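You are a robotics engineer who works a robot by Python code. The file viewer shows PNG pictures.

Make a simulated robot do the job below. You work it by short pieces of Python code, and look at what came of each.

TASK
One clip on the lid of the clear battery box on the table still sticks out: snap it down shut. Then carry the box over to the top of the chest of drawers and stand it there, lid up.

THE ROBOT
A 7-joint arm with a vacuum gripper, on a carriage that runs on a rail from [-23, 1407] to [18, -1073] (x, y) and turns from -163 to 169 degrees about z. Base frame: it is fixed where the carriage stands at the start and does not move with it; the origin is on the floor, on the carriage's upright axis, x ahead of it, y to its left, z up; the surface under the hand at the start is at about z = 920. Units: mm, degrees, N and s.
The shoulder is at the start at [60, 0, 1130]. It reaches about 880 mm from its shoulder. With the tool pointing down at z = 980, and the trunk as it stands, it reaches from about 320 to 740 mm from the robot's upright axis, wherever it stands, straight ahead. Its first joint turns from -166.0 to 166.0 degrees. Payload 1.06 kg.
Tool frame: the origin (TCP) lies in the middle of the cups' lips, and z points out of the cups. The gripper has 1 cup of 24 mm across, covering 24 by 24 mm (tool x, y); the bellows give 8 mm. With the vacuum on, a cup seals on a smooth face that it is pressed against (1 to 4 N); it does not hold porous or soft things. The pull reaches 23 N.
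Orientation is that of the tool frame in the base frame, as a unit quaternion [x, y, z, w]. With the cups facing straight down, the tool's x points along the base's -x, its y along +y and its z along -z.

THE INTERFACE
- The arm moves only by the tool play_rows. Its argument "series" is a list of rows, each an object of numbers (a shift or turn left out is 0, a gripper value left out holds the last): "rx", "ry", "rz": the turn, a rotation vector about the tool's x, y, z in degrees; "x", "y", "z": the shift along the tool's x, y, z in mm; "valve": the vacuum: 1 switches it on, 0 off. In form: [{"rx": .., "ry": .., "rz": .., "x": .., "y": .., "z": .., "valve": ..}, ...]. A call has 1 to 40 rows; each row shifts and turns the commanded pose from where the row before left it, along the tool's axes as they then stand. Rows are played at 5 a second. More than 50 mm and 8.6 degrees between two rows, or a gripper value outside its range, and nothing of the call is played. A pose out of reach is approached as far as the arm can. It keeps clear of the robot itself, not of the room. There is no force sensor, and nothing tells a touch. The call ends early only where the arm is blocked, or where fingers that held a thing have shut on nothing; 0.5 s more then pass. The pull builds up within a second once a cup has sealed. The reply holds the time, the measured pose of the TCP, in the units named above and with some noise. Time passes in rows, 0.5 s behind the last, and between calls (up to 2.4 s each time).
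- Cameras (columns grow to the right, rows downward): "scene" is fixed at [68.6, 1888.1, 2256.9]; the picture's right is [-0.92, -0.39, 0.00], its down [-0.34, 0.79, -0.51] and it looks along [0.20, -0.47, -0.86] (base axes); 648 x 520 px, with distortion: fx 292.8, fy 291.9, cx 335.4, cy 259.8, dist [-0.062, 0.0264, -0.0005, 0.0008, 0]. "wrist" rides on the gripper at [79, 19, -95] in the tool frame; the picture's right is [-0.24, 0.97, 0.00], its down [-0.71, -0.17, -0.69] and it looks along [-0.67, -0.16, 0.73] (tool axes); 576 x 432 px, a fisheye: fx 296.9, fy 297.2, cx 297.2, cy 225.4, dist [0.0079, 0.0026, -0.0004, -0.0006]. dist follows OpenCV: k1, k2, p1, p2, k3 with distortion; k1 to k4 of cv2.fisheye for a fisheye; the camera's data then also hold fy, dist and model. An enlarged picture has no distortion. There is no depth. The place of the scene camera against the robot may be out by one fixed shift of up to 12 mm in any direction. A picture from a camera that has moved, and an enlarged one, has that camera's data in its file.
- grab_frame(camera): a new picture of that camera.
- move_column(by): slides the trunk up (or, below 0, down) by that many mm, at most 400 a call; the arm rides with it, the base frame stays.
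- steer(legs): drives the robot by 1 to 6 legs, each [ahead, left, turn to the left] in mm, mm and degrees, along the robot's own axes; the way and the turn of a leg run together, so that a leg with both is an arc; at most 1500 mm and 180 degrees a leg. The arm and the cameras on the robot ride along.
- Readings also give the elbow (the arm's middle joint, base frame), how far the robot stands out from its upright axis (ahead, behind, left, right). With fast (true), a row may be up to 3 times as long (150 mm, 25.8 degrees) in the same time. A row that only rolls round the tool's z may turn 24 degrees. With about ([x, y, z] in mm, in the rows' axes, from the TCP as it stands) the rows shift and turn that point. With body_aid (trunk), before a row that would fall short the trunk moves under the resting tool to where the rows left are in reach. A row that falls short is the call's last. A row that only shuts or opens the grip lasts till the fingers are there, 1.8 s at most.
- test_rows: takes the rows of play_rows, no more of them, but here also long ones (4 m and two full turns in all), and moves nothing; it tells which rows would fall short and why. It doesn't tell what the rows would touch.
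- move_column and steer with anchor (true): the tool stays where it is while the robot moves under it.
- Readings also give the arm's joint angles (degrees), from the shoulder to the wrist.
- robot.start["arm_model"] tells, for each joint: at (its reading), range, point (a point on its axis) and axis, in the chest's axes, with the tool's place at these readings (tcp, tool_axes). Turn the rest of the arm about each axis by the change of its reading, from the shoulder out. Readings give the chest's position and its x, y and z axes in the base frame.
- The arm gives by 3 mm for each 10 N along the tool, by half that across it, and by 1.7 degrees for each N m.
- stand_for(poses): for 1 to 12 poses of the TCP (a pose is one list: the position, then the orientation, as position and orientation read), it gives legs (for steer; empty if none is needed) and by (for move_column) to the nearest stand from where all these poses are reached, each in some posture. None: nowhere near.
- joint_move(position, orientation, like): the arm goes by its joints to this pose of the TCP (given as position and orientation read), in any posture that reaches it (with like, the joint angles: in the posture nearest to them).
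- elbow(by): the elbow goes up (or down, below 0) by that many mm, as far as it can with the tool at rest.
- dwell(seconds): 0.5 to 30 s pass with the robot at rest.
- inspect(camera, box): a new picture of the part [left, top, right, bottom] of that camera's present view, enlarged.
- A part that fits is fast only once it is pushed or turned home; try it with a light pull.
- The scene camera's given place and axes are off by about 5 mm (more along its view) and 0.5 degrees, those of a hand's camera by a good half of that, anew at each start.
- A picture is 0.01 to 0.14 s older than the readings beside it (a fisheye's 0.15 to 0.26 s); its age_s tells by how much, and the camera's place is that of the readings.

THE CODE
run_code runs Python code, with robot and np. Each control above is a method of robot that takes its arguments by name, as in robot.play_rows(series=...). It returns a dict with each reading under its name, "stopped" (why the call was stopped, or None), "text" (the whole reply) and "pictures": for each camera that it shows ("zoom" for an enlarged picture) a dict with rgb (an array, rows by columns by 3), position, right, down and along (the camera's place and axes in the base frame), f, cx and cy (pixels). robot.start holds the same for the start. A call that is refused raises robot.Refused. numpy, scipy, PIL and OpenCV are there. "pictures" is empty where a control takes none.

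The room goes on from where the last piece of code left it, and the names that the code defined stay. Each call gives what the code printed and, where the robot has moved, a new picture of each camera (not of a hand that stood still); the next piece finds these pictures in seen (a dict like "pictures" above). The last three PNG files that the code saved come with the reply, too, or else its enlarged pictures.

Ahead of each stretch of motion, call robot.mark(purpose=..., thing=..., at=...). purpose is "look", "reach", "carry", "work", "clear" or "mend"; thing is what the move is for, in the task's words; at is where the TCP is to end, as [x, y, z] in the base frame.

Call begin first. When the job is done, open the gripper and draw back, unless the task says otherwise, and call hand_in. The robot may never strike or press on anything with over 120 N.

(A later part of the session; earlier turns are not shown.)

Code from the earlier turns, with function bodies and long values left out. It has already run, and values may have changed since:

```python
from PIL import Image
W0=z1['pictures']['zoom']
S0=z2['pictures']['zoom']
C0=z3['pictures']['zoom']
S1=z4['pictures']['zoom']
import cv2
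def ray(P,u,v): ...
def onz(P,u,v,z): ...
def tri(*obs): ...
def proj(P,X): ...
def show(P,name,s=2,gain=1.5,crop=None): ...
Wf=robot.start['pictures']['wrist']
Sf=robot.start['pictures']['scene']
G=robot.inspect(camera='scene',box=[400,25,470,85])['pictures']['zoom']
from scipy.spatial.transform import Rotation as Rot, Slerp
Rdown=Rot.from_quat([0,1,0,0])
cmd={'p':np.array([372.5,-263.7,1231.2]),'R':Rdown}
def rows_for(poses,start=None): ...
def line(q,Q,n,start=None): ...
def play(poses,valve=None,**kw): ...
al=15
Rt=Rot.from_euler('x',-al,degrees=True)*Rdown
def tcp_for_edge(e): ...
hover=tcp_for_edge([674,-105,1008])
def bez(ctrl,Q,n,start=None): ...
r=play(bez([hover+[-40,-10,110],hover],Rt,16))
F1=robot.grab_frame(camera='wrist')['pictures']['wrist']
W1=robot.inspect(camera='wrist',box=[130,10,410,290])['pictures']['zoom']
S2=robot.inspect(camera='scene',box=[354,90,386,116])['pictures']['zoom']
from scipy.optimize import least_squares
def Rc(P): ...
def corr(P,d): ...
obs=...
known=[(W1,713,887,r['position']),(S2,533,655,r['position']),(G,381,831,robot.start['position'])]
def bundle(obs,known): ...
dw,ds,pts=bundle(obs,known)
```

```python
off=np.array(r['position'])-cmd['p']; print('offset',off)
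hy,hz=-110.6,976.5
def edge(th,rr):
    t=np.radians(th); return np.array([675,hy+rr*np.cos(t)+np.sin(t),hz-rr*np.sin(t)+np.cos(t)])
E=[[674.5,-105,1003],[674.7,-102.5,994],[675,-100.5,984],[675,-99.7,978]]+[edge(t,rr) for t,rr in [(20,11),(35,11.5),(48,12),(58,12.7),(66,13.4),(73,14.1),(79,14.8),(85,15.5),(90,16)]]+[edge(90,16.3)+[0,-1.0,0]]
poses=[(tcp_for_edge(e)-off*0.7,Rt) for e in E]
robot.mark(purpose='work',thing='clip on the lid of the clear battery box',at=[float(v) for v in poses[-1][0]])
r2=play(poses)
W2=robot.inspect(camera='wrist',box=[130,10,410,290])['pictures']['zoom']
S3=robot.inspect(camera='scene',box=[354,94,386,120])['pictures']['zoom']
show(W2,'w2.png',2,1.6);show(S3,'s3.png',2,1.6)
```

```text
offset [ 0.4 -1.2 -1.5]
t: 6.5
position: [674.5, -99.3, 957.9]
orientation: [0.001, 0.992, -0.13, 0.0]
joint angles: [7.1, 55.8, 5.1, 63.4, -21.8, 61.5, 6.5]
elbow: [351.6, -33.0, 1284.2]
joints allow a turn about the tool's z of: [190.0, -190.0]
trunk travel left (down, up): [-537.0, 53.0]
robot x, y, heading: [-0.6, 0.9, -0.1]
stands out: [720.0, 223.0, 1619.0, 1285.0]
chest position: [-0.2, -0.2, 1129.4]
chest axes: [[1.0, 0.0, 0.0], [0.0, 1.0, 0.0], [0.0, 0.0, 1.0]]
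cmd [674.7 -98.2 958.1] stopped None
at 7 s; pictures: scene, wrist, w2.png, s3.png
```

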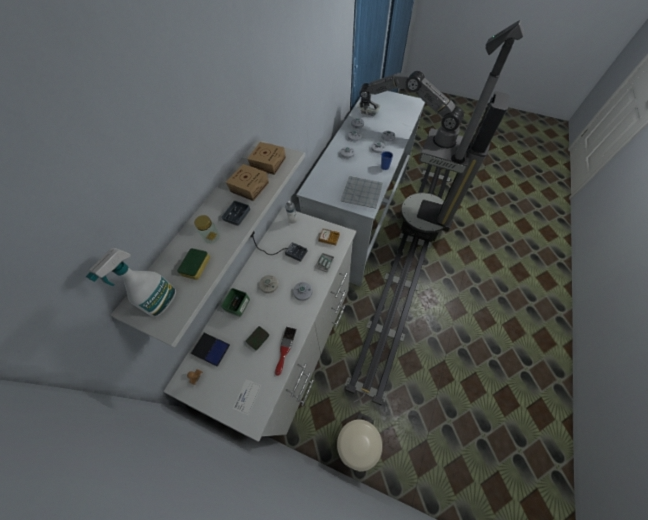

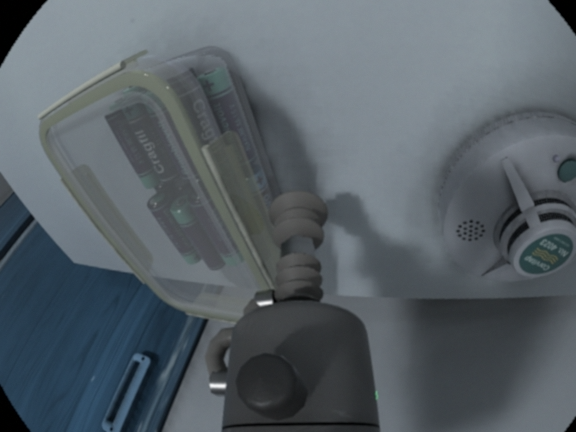

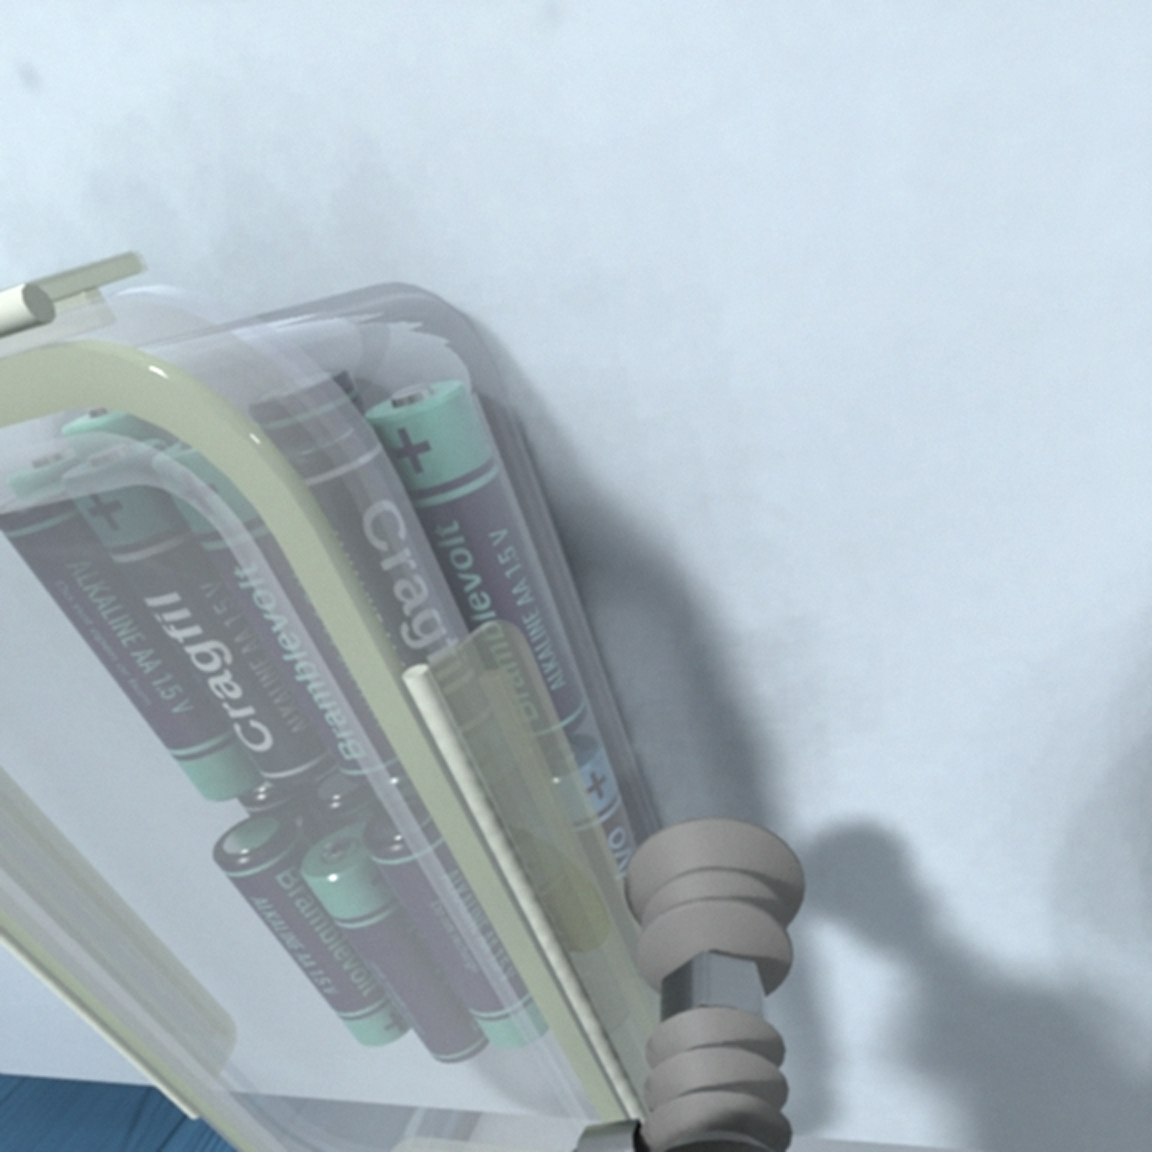

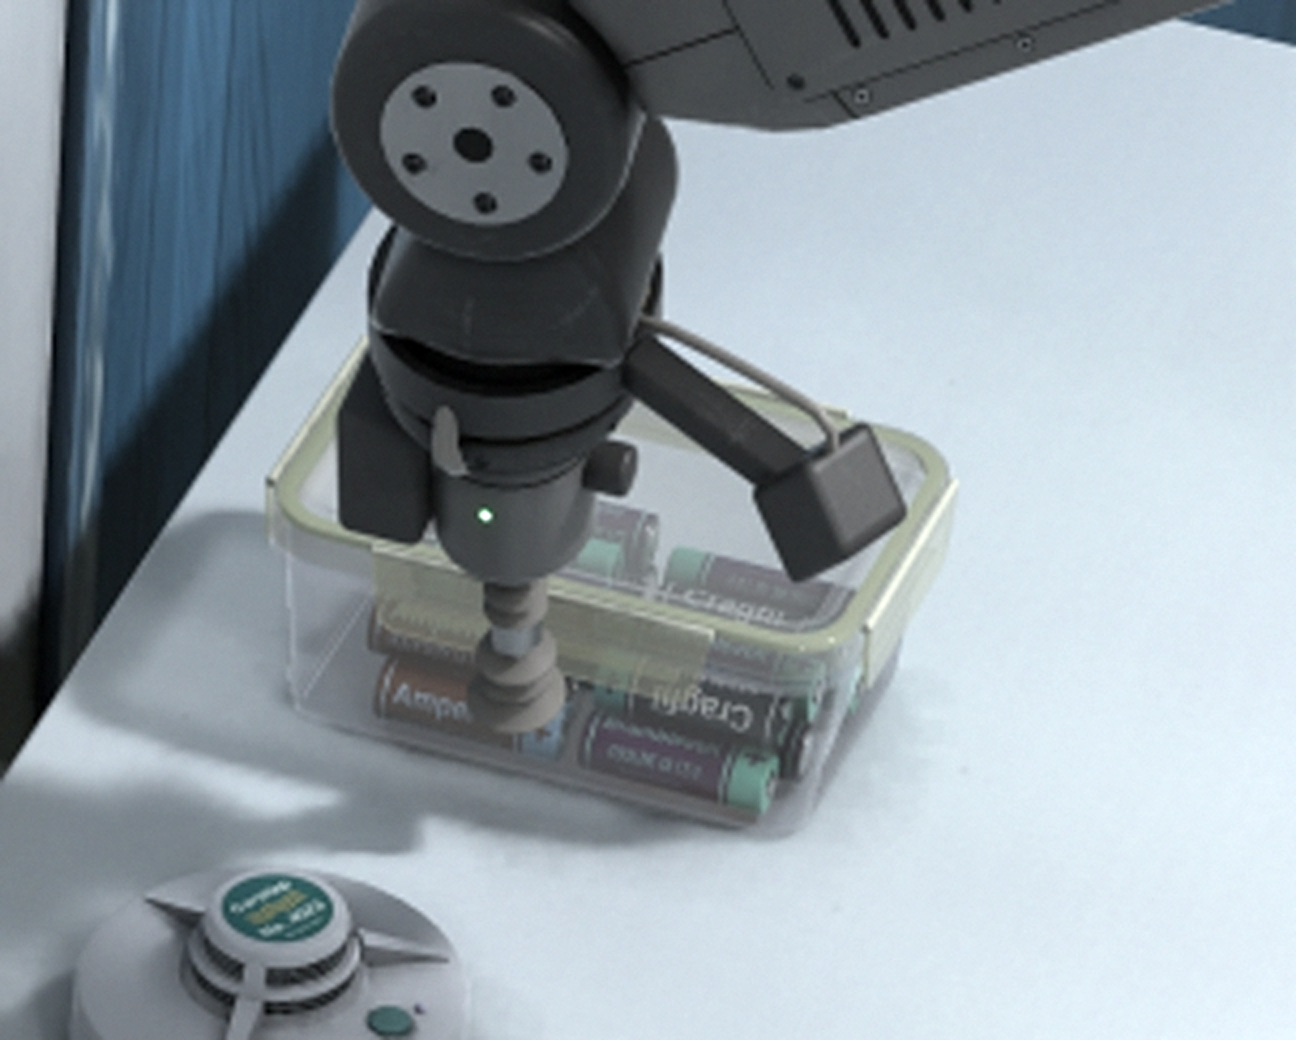

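```python
W2b=robot.inspect(camera='wrist',box=[190,110,330,250])['pictures']['zoom']
Q=corr(W2,dw)
print('hn pred',proj(Q,pts['hn'])*2,'n+ pred',proj(Q,pts['n+'])*2,'sp1',proj(Q,pts['sp1'])*2)
hn=pts['hn'];hf=pts['hf']
for th in (70,80,85,90,95):
    t=np.radians(th); d=19*np.array([0,np.cos(t),-np.sin(t)])+0.8*np.array([0,np.sin(t),np.cos(t)])
    print(th,proj(Q,hn+d+[3,0,0])*2,proj(Q,hn+d+[20,0,0])*2,proj(Q,hn+d+[45,0,0])*2, proj(corr(S3,ds),hn+d+[3,0,0])*2)
show(W2b,'w2b.png',2,2.0)
```

```text
hn pred [[442.1 677.2]] n+ pred [[ 82.4 318.9]] sp1 [[59.8 91.9]]
70 [[577.3 613.9]] [[622.4 741.4]] [[674.5 888.4]] [[685.  714.2]]
80 [[555.7 612.8]] [[602.3 738.4]] [[656.2 883.9]] [[688.8 711. ]]
85 [[544.1 613.1]] [[591.5 738. ]] [[646.5 882.6]] [[690.9 708.5]]
90 [[532.  614.1]] [[580.4 738.1]] [[636.4 882. ]] [[693.  705.5]]
95 [[519.6 615.7]] [[568.9 738.9]] [[626.2 882.1]] [[695.3 701.8]]
at 7 s; pictures: w2b.png
```

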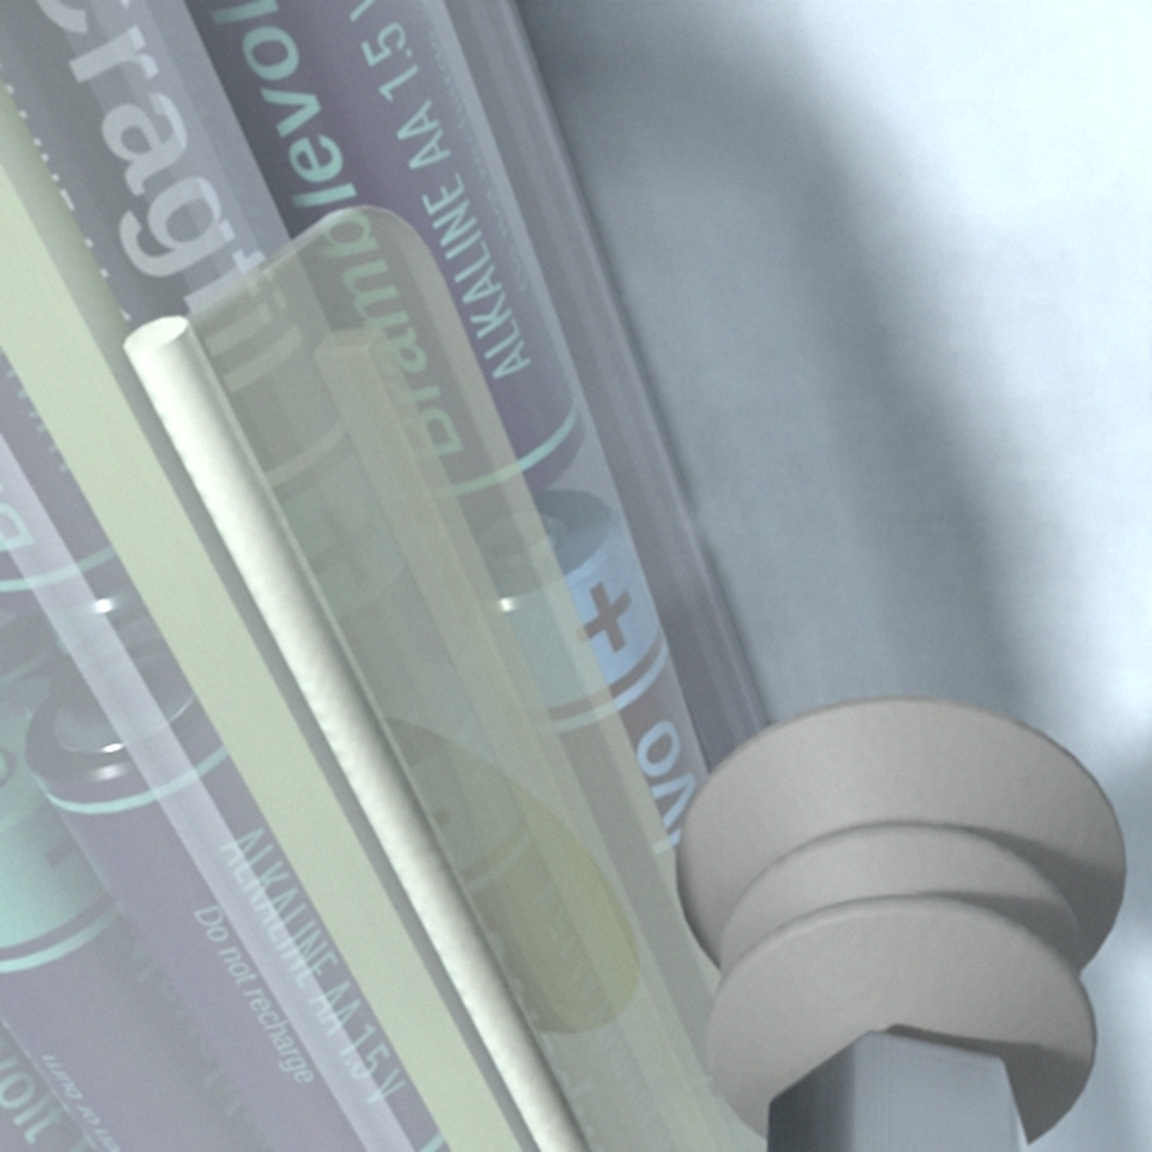

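```python
p0=cmd['p'].copy()
poses=[(p0+[0,-1,0],Rt),(p0+[0,-2,0],Rt)]
robot.mark(purpose='work',thing='clip on the lid of the clear battery box',at=[float(v) for v in poses[-1][0]])
r3=play(poses)
W3=robot.inspect(camera='wrist',box=[130,10,410,290])['pictures']['zoom']
W3b=robot.inspect(camera='wrist',box=[190,110,330,250])['pictures']['zoom']
S4=robot.inspect(camera='scene',box=[354,94,386,120])['pictures']['zoom']
show(W3,'w3.png',2,1.6);show(W3b,'w3b.png',2,2.0);show(S4,'s4.png',2,1.6)
```

```text
t: 7.2
position: [674.4, -99.6, 958.0]
orientation: [0.002, 0.992, -0.13, 0.001]
joint angles: [7.3, 55.8, 5.0, 63.4, -21.8, 61.4, 6.3]
elbow: [354.7, -33.6, 1286.3]
joints allow a turn about the tool's z of: [190.0, -190.0]
trunk travel left (down, up): [-537.0, 53.0]
robot x, y, heading: [-0.6, 0.9, -0.1]
stands out: [719.0, 223.0, 1619.0, 1285.0]
chest position: [-0.3, -0.1, 1129.4]
chest axes: [[1.0, 0.0001, 0.0001], [-0.0001, 1.0, -0.0001], [-0.0001, 0.0001, 1.0]]
cmd [ 674.7 -100.2  958.1] stopped None
at 7 s; pictures: scene, wrist, w3.png, w3b.png, s4.png
```

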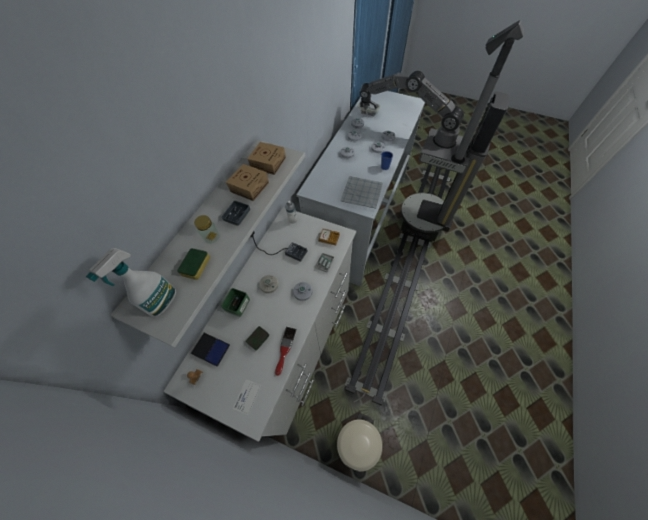

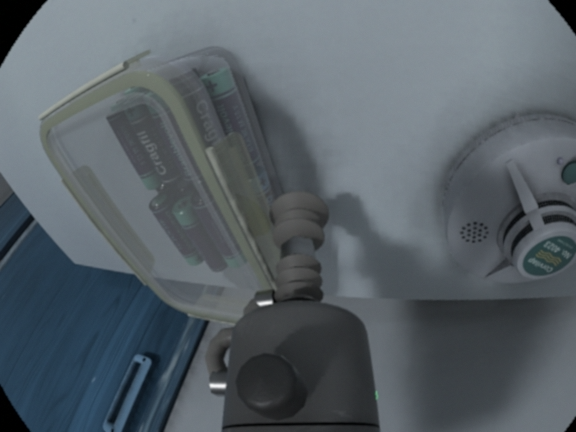

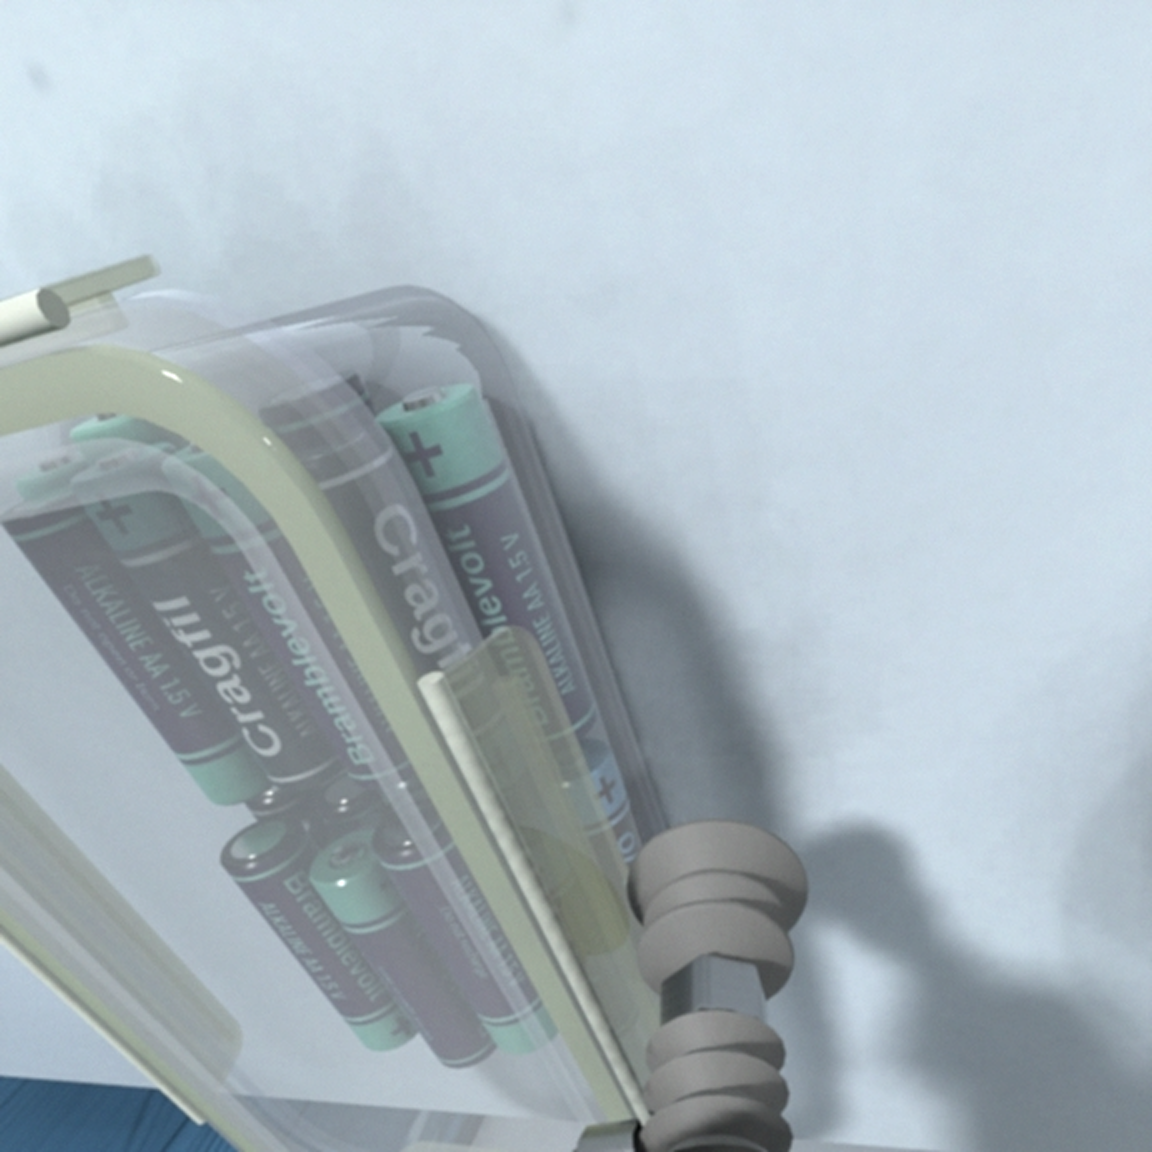

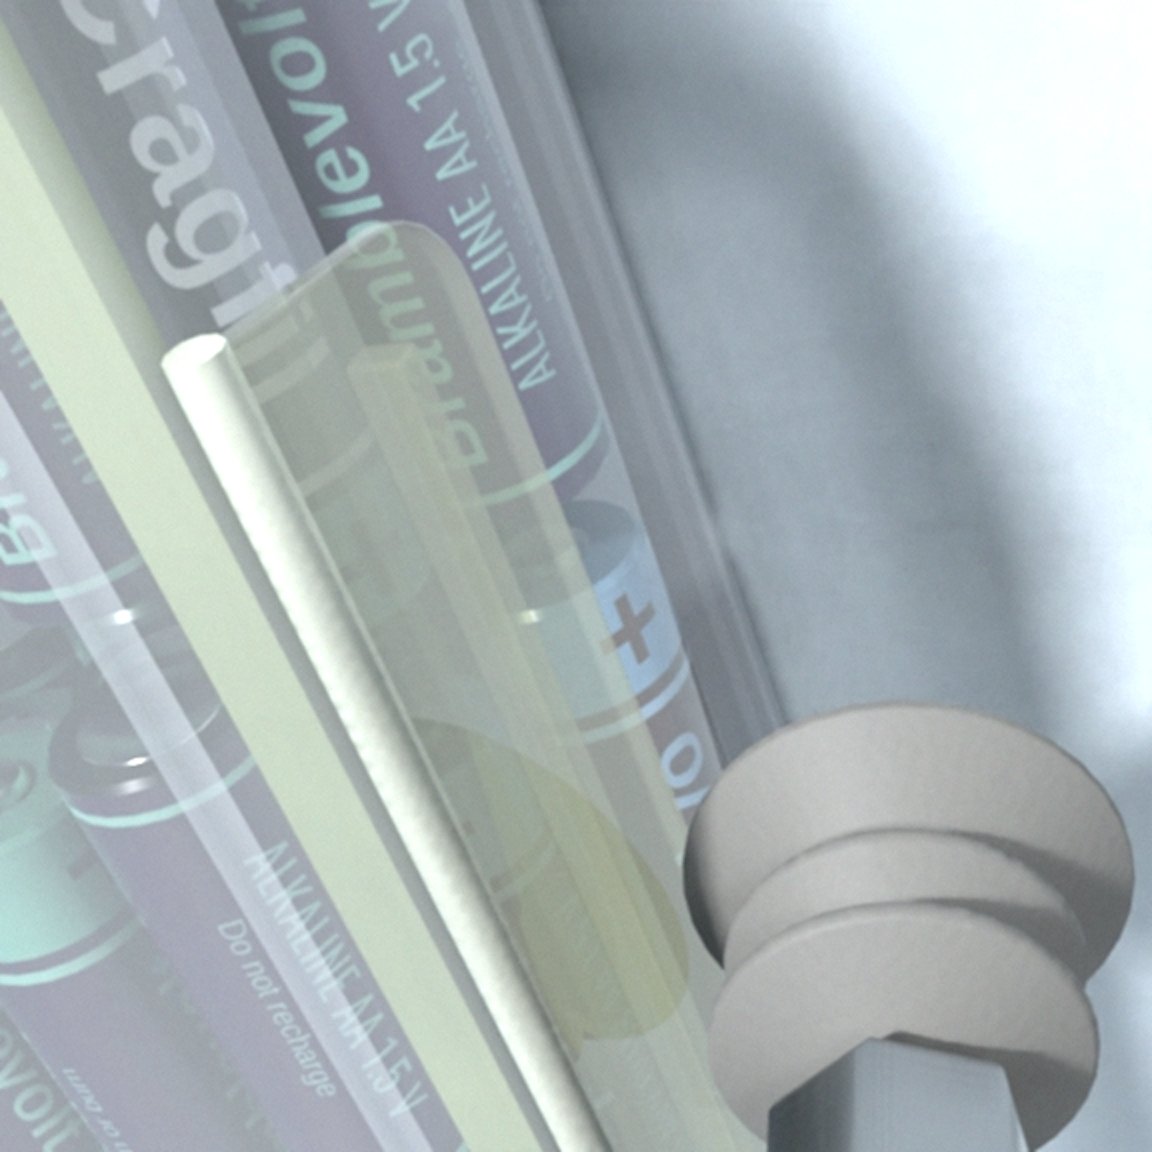

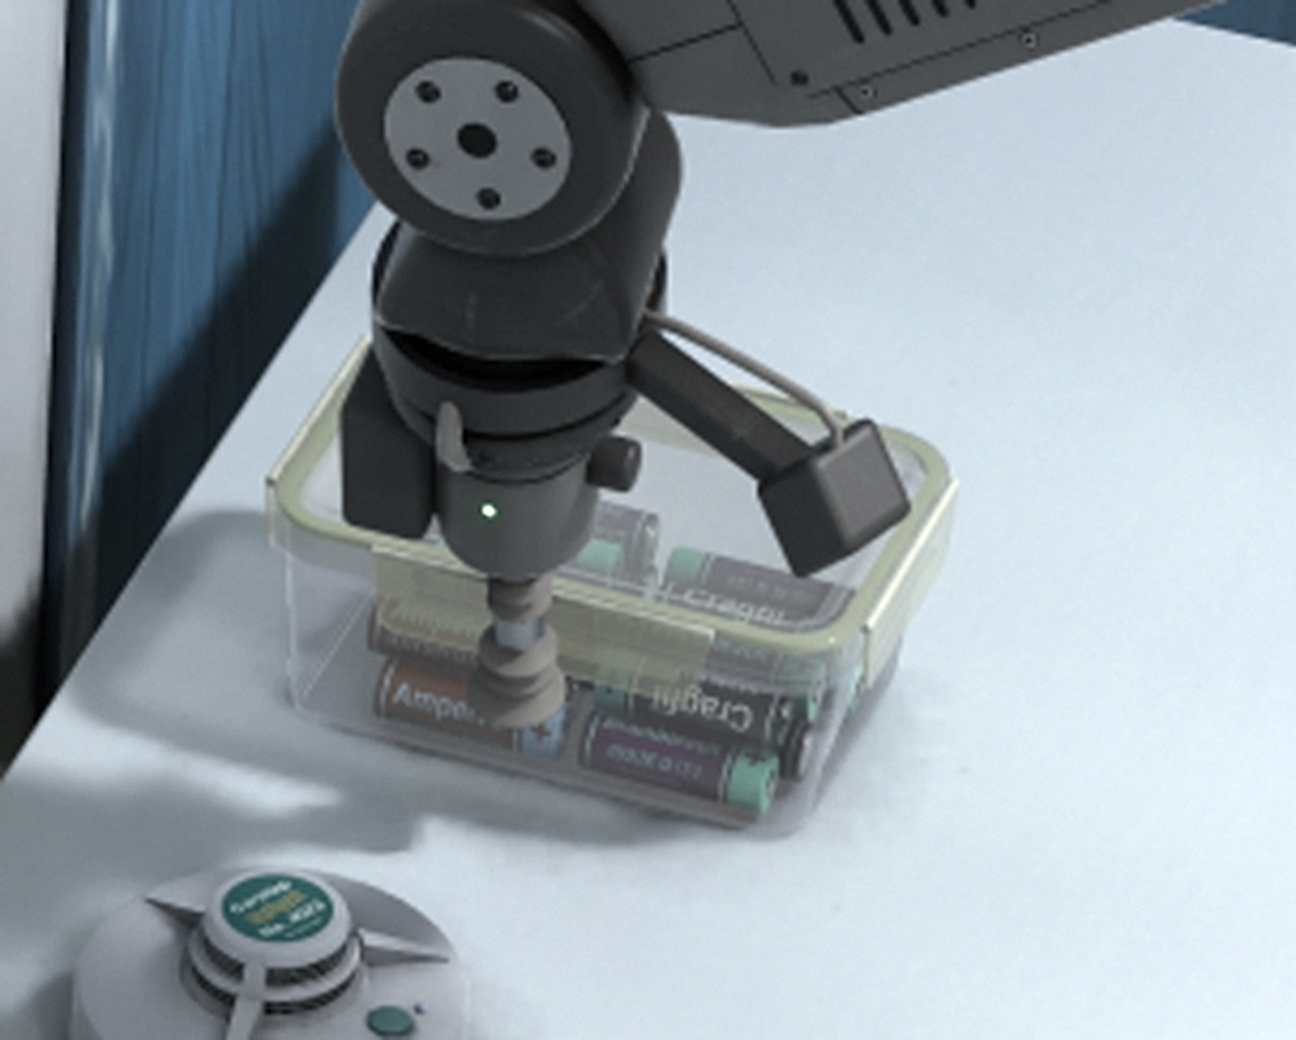

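```python
Sc=corr(S1,ds)
for u,v,z in [(378,688,929),(565,730,929),(585,742,929),(775,785,929),(372,622,943),(556,665,943),(597,680,943),(790,722,943),(468,487,943),(658,530,943),(670,568,943),(432,515,943),(622,556,943)]:
    print(onz(Sc,u/2,v/2,z))
def topview(P,z,xr,yr,s=1.0):
    ys=np.arange(yr[1],yr[0],-1/s); xs=np.arange(xr[1],xr[0],-1/s)
    Y,X=np.meshgrid(ys,xs); uv=proj(P,np.stack([X.ravel(),Y.ravel(),np.full(X.size,z)],1)).reshape(X.shape+(2,)).astype(np.float32)
    im=cv2.remap(np.clip(P['rgb']*1.6,0,255).astype(np.uint8),uv[...,0],uv[...,1],cv2.INTER_CUBIC)
    for y in range(int(np.ceil(yr[0]/100))*100,yr[1],100):
        u=int((yr[1]-y)*s); cv2.line(im,(u,0),(u,im.shape[0]),(255,0,0),1); cv2.putText(im,str(y),(u+2,12),0,0.45,(255,0,0))
    for x in range(int(np.ceil(xr[0]/100))*100,xr[1],100):
        v=int((xr[1]-x)*s); cv2.line(im,(0,v),(im.shape[1],v),(255,0,0),1); cv2.putText(im,str(x),(2,v-2),0,0.45,(255,0,0))
    return im
Image.fromarray(topview(corr(C0,ds),850,(250,950),(800,2120))).save('top.png')
T0=robot.inspect(camera='scene',box=[280,70,540,270])['pictures']['zoom'];show(T0,'t0.png',2,1.7)
SH=robot.inspect(camera='scene',box=[80,120,340,360])['pictures']['zoom'];show(SH,'sh.png',2,1.7)
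Sfc=corr(Sf,ds)
for z in (1100,1200,1250,1300,1350,1400):
    print(z,[onz(Sfc,u,v,z)[:2] for u,v in [(111,316),(174,345),(305,153)]])
```

```text
[ 722.2 -128.9  929. ]
[ 671.9 -131.   929. ]
[ 665.4 -128.2  929. ]
[ 614.8 -130.1  929. ]
[ 726.7 -133.5  943. ]
[ 677.1 -134.7  943. ]
[ 665.3 -132.8  943. ]
[ 614.3 -135.3  943. ]
[ 724.7 -198.7  943. ]
[ 673.  -200.2  943. ]
[ 664.5 -185.7  943. ]
[ 728.9 -183.3  943. ]
[ 677.7 -185.8  943. ]
1100 [array([1102.1, 1888.4]), array([ 773.8, 1875.7]), array([797.7, 650.9])]
1200 [array([1012.4, 1888.5]), array([ 712.6, 1876.9]), array([734.5, 758.5])]
1250 [array([ 967.6, 1888.6]), array([ 682.1, 1877.5]), array([702.9, 812.3])]
1300 [array([ 922.8, 1888.7]), array([ 651.5, 1878.2]), array([671.3, 866.1])]
1350 [array([ 878. , 1888.7]), array([ 620.9, 1878.8]), array([639.7, 919.8])]
1400 [array([ 833.2, 1888.8]), array([ 590.4, 1879.4]), array([608.1, 973.6])]
at 7 s; pictures: top.png, t0.png, sh.png
```

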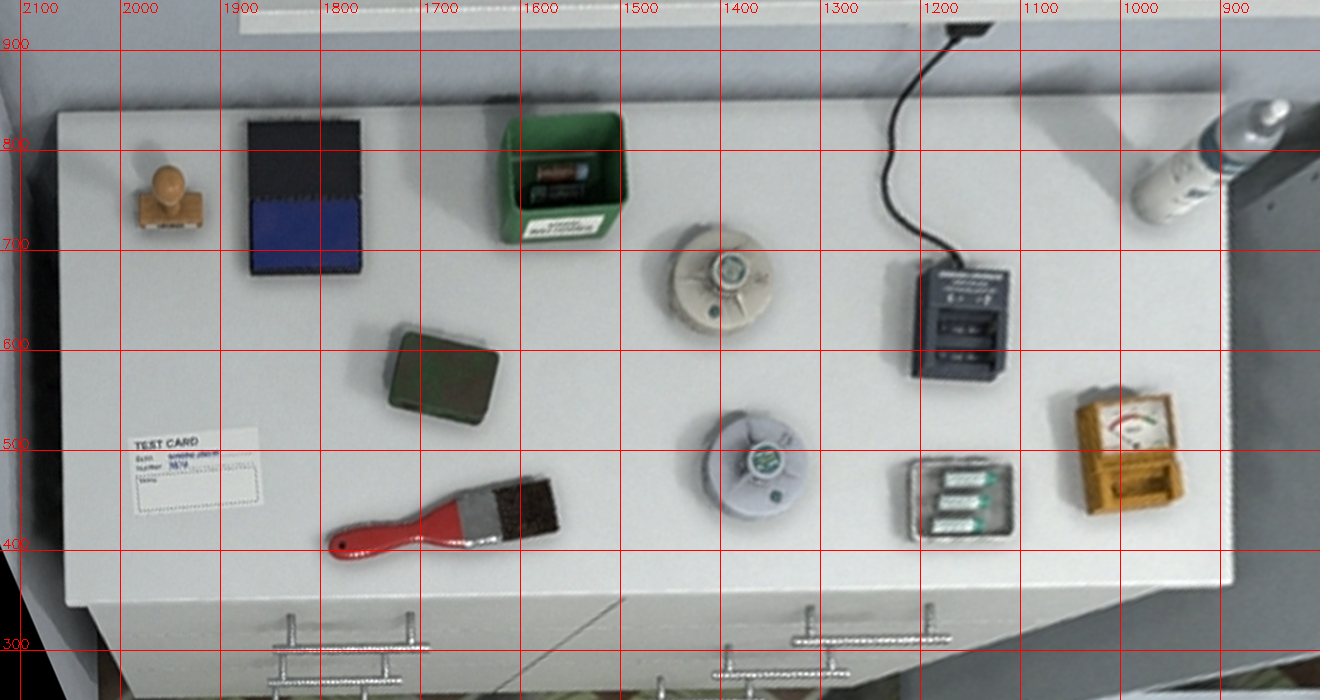

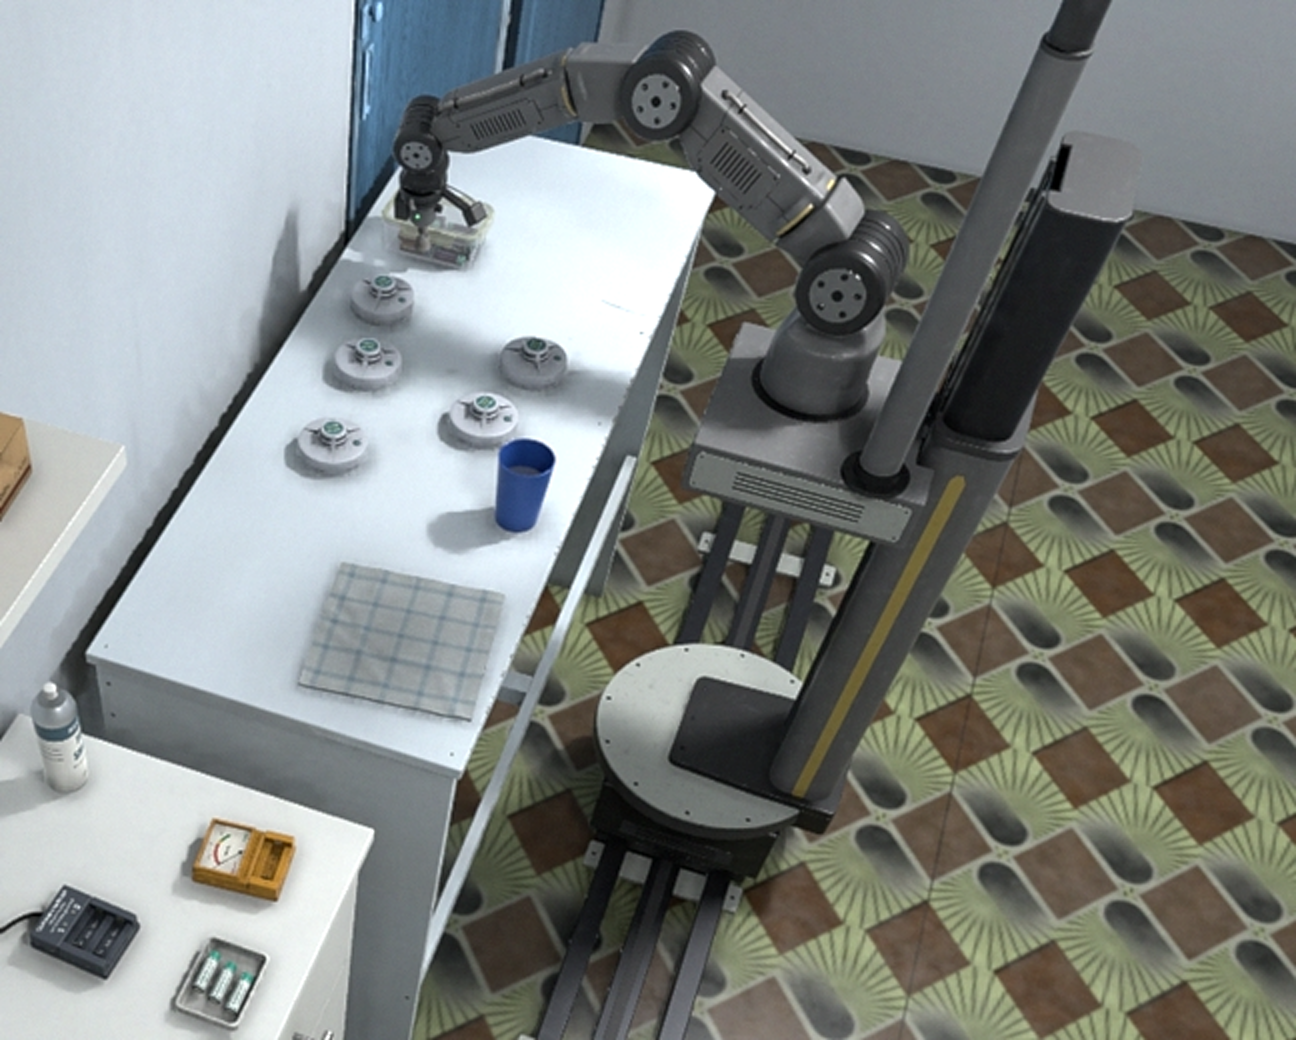

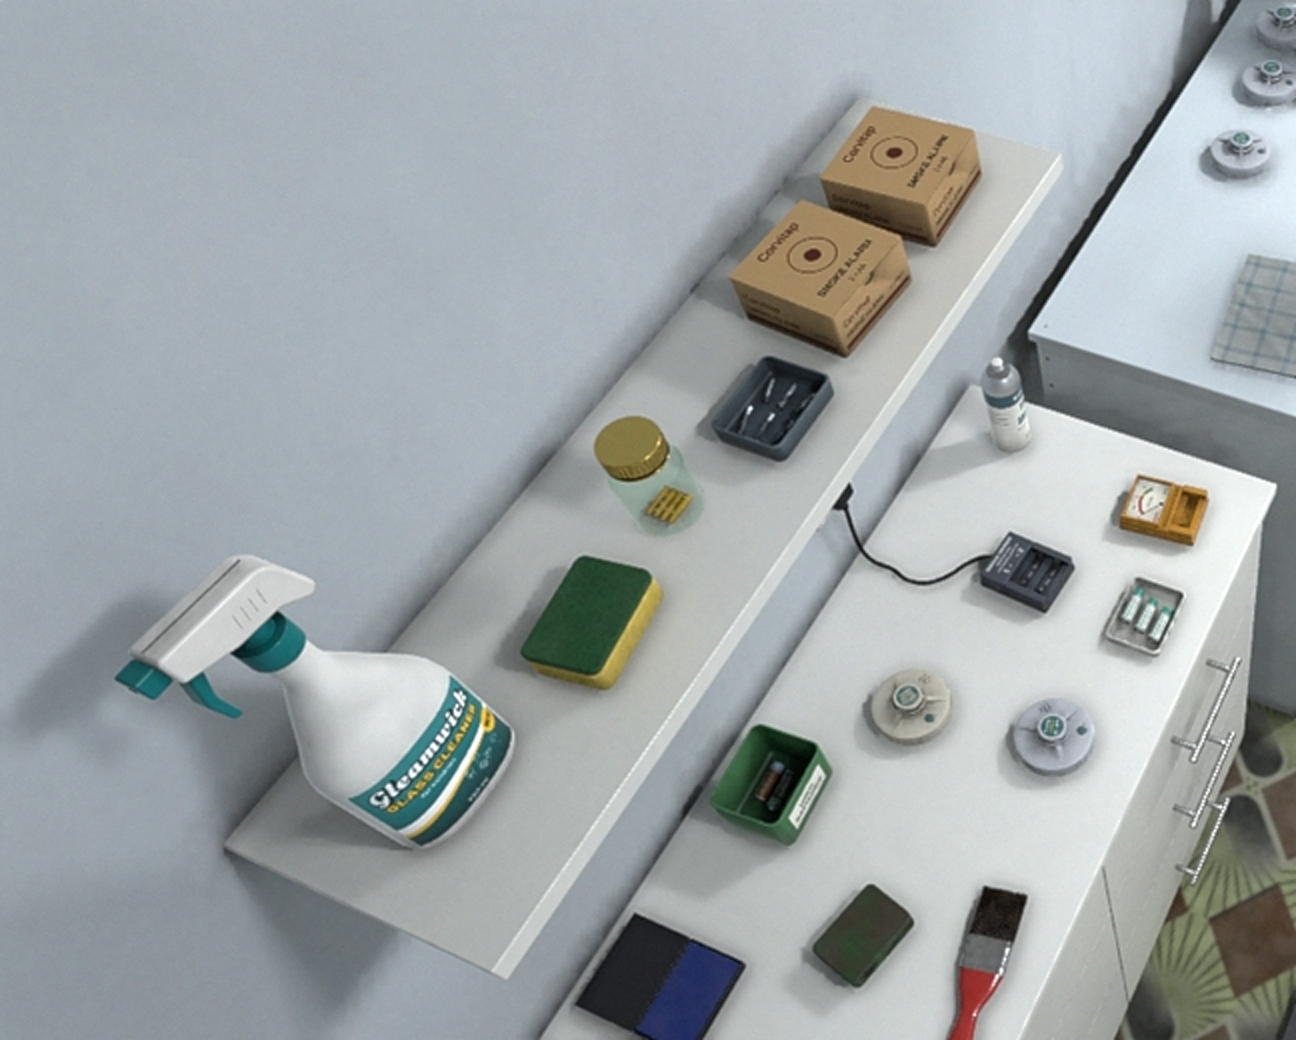

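```python
print('blue cup',onz(corr(T0,ds),517/2,517/2,920),'bowl',onz(Sfc,360,445,300),onz(Sfc,360,445,600))
g=np.array([671,-162,990.])
poses=bez([[674.5,-84,975],[674,-84,1030],[671,-162,1025],g],Rdown,12)
for q,Q in poses: print(q, q-12*Q.apply([0,1,0]))
robot.mark(purpose='reach',thing='clear battery box',at=[671,-162,973])
r4=play(poses)
W4=robot.inspect(camera='wrist',box=[100,10,470,380])['pictures']['zoom']
W4b=robot.inspect(camera='wrist',box=[360,80,490,310])['pictures']['zoom']
S5=robot.inspect(camera='scene',box=[354,94,386,120])['pictures']['zoom']
show(W4,'w4.png',2,1.6);show(W4b,'w4b.png',2,1.8);show(S5,'s5.png',2,1.6)
```

```text
blue cup [362.5 373.3 920. ] bowl [ -89.3 1902.1  300. ] [ -64.9 1900.2  600. ]
[674.7 -98.9 959.6] [ 674.7 -110.5  962.6]
[674.6 -96.  964.2] [ 674.6 -107.7  967.1]
[674.5 -93.2 972.8] [ 674.5 -105.   975.5]
[674.3 -93.2 984.7] [ 674.3 -105.   987.1]
[673.8 -98.4 997.6] [ 673.8 -110.2  999.5]
[ 673.2 -109.4 1008. ] [ 673.2 -121.3 1009.6]
[ 672.5 -124.6 1013.4] [ 672.5 -136.6 1014.6]
[ 671.9 -140.4 1012.7] [ 671.9 -152.4 1013.5]
[ 671.4 -152.8 1007.1] [ 671.4 -164.8 1007.6]
[ 671.1 -159.7  999.3] [ 671.1 -171.7  999.6]
[ 671.  -161.8  992.7] [ 671.  -173.8  992.7]
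[ 671. -162.  990.] [ 671. -174.  990.]
t: 10.1
position: [671.3, -161.4, 990.0]
orientation: [0.0, 1.0, -0.003, -0.002]
joint angles: [20.5, 56.8, 12.0, 55.6, -11.2, 68.7, -9.6]
elbow: [339.5, -97.1, 1280.2]
joints allow a turn about the tool's z of: [200.0, -180.0]
trunk travel left (down, up): [-537.0, 53.0]
robot x, y, heading: [-0.6, 0.9, -0.1]
stands out: [716.0, 223.0, 1619.0, 1285.0]
chest position: [-0.2, -0.2, 1129.4]
chest axes: [[1.0, 0.0, 0.0], [0.0, 1.0, 0.0], [0.0, 0.0, 1.0]]
cmd [ 671. -162.  990.] stopped None
at 10 s; pictures: scene, wrist, w4.png, w4b.png, s5.png
```

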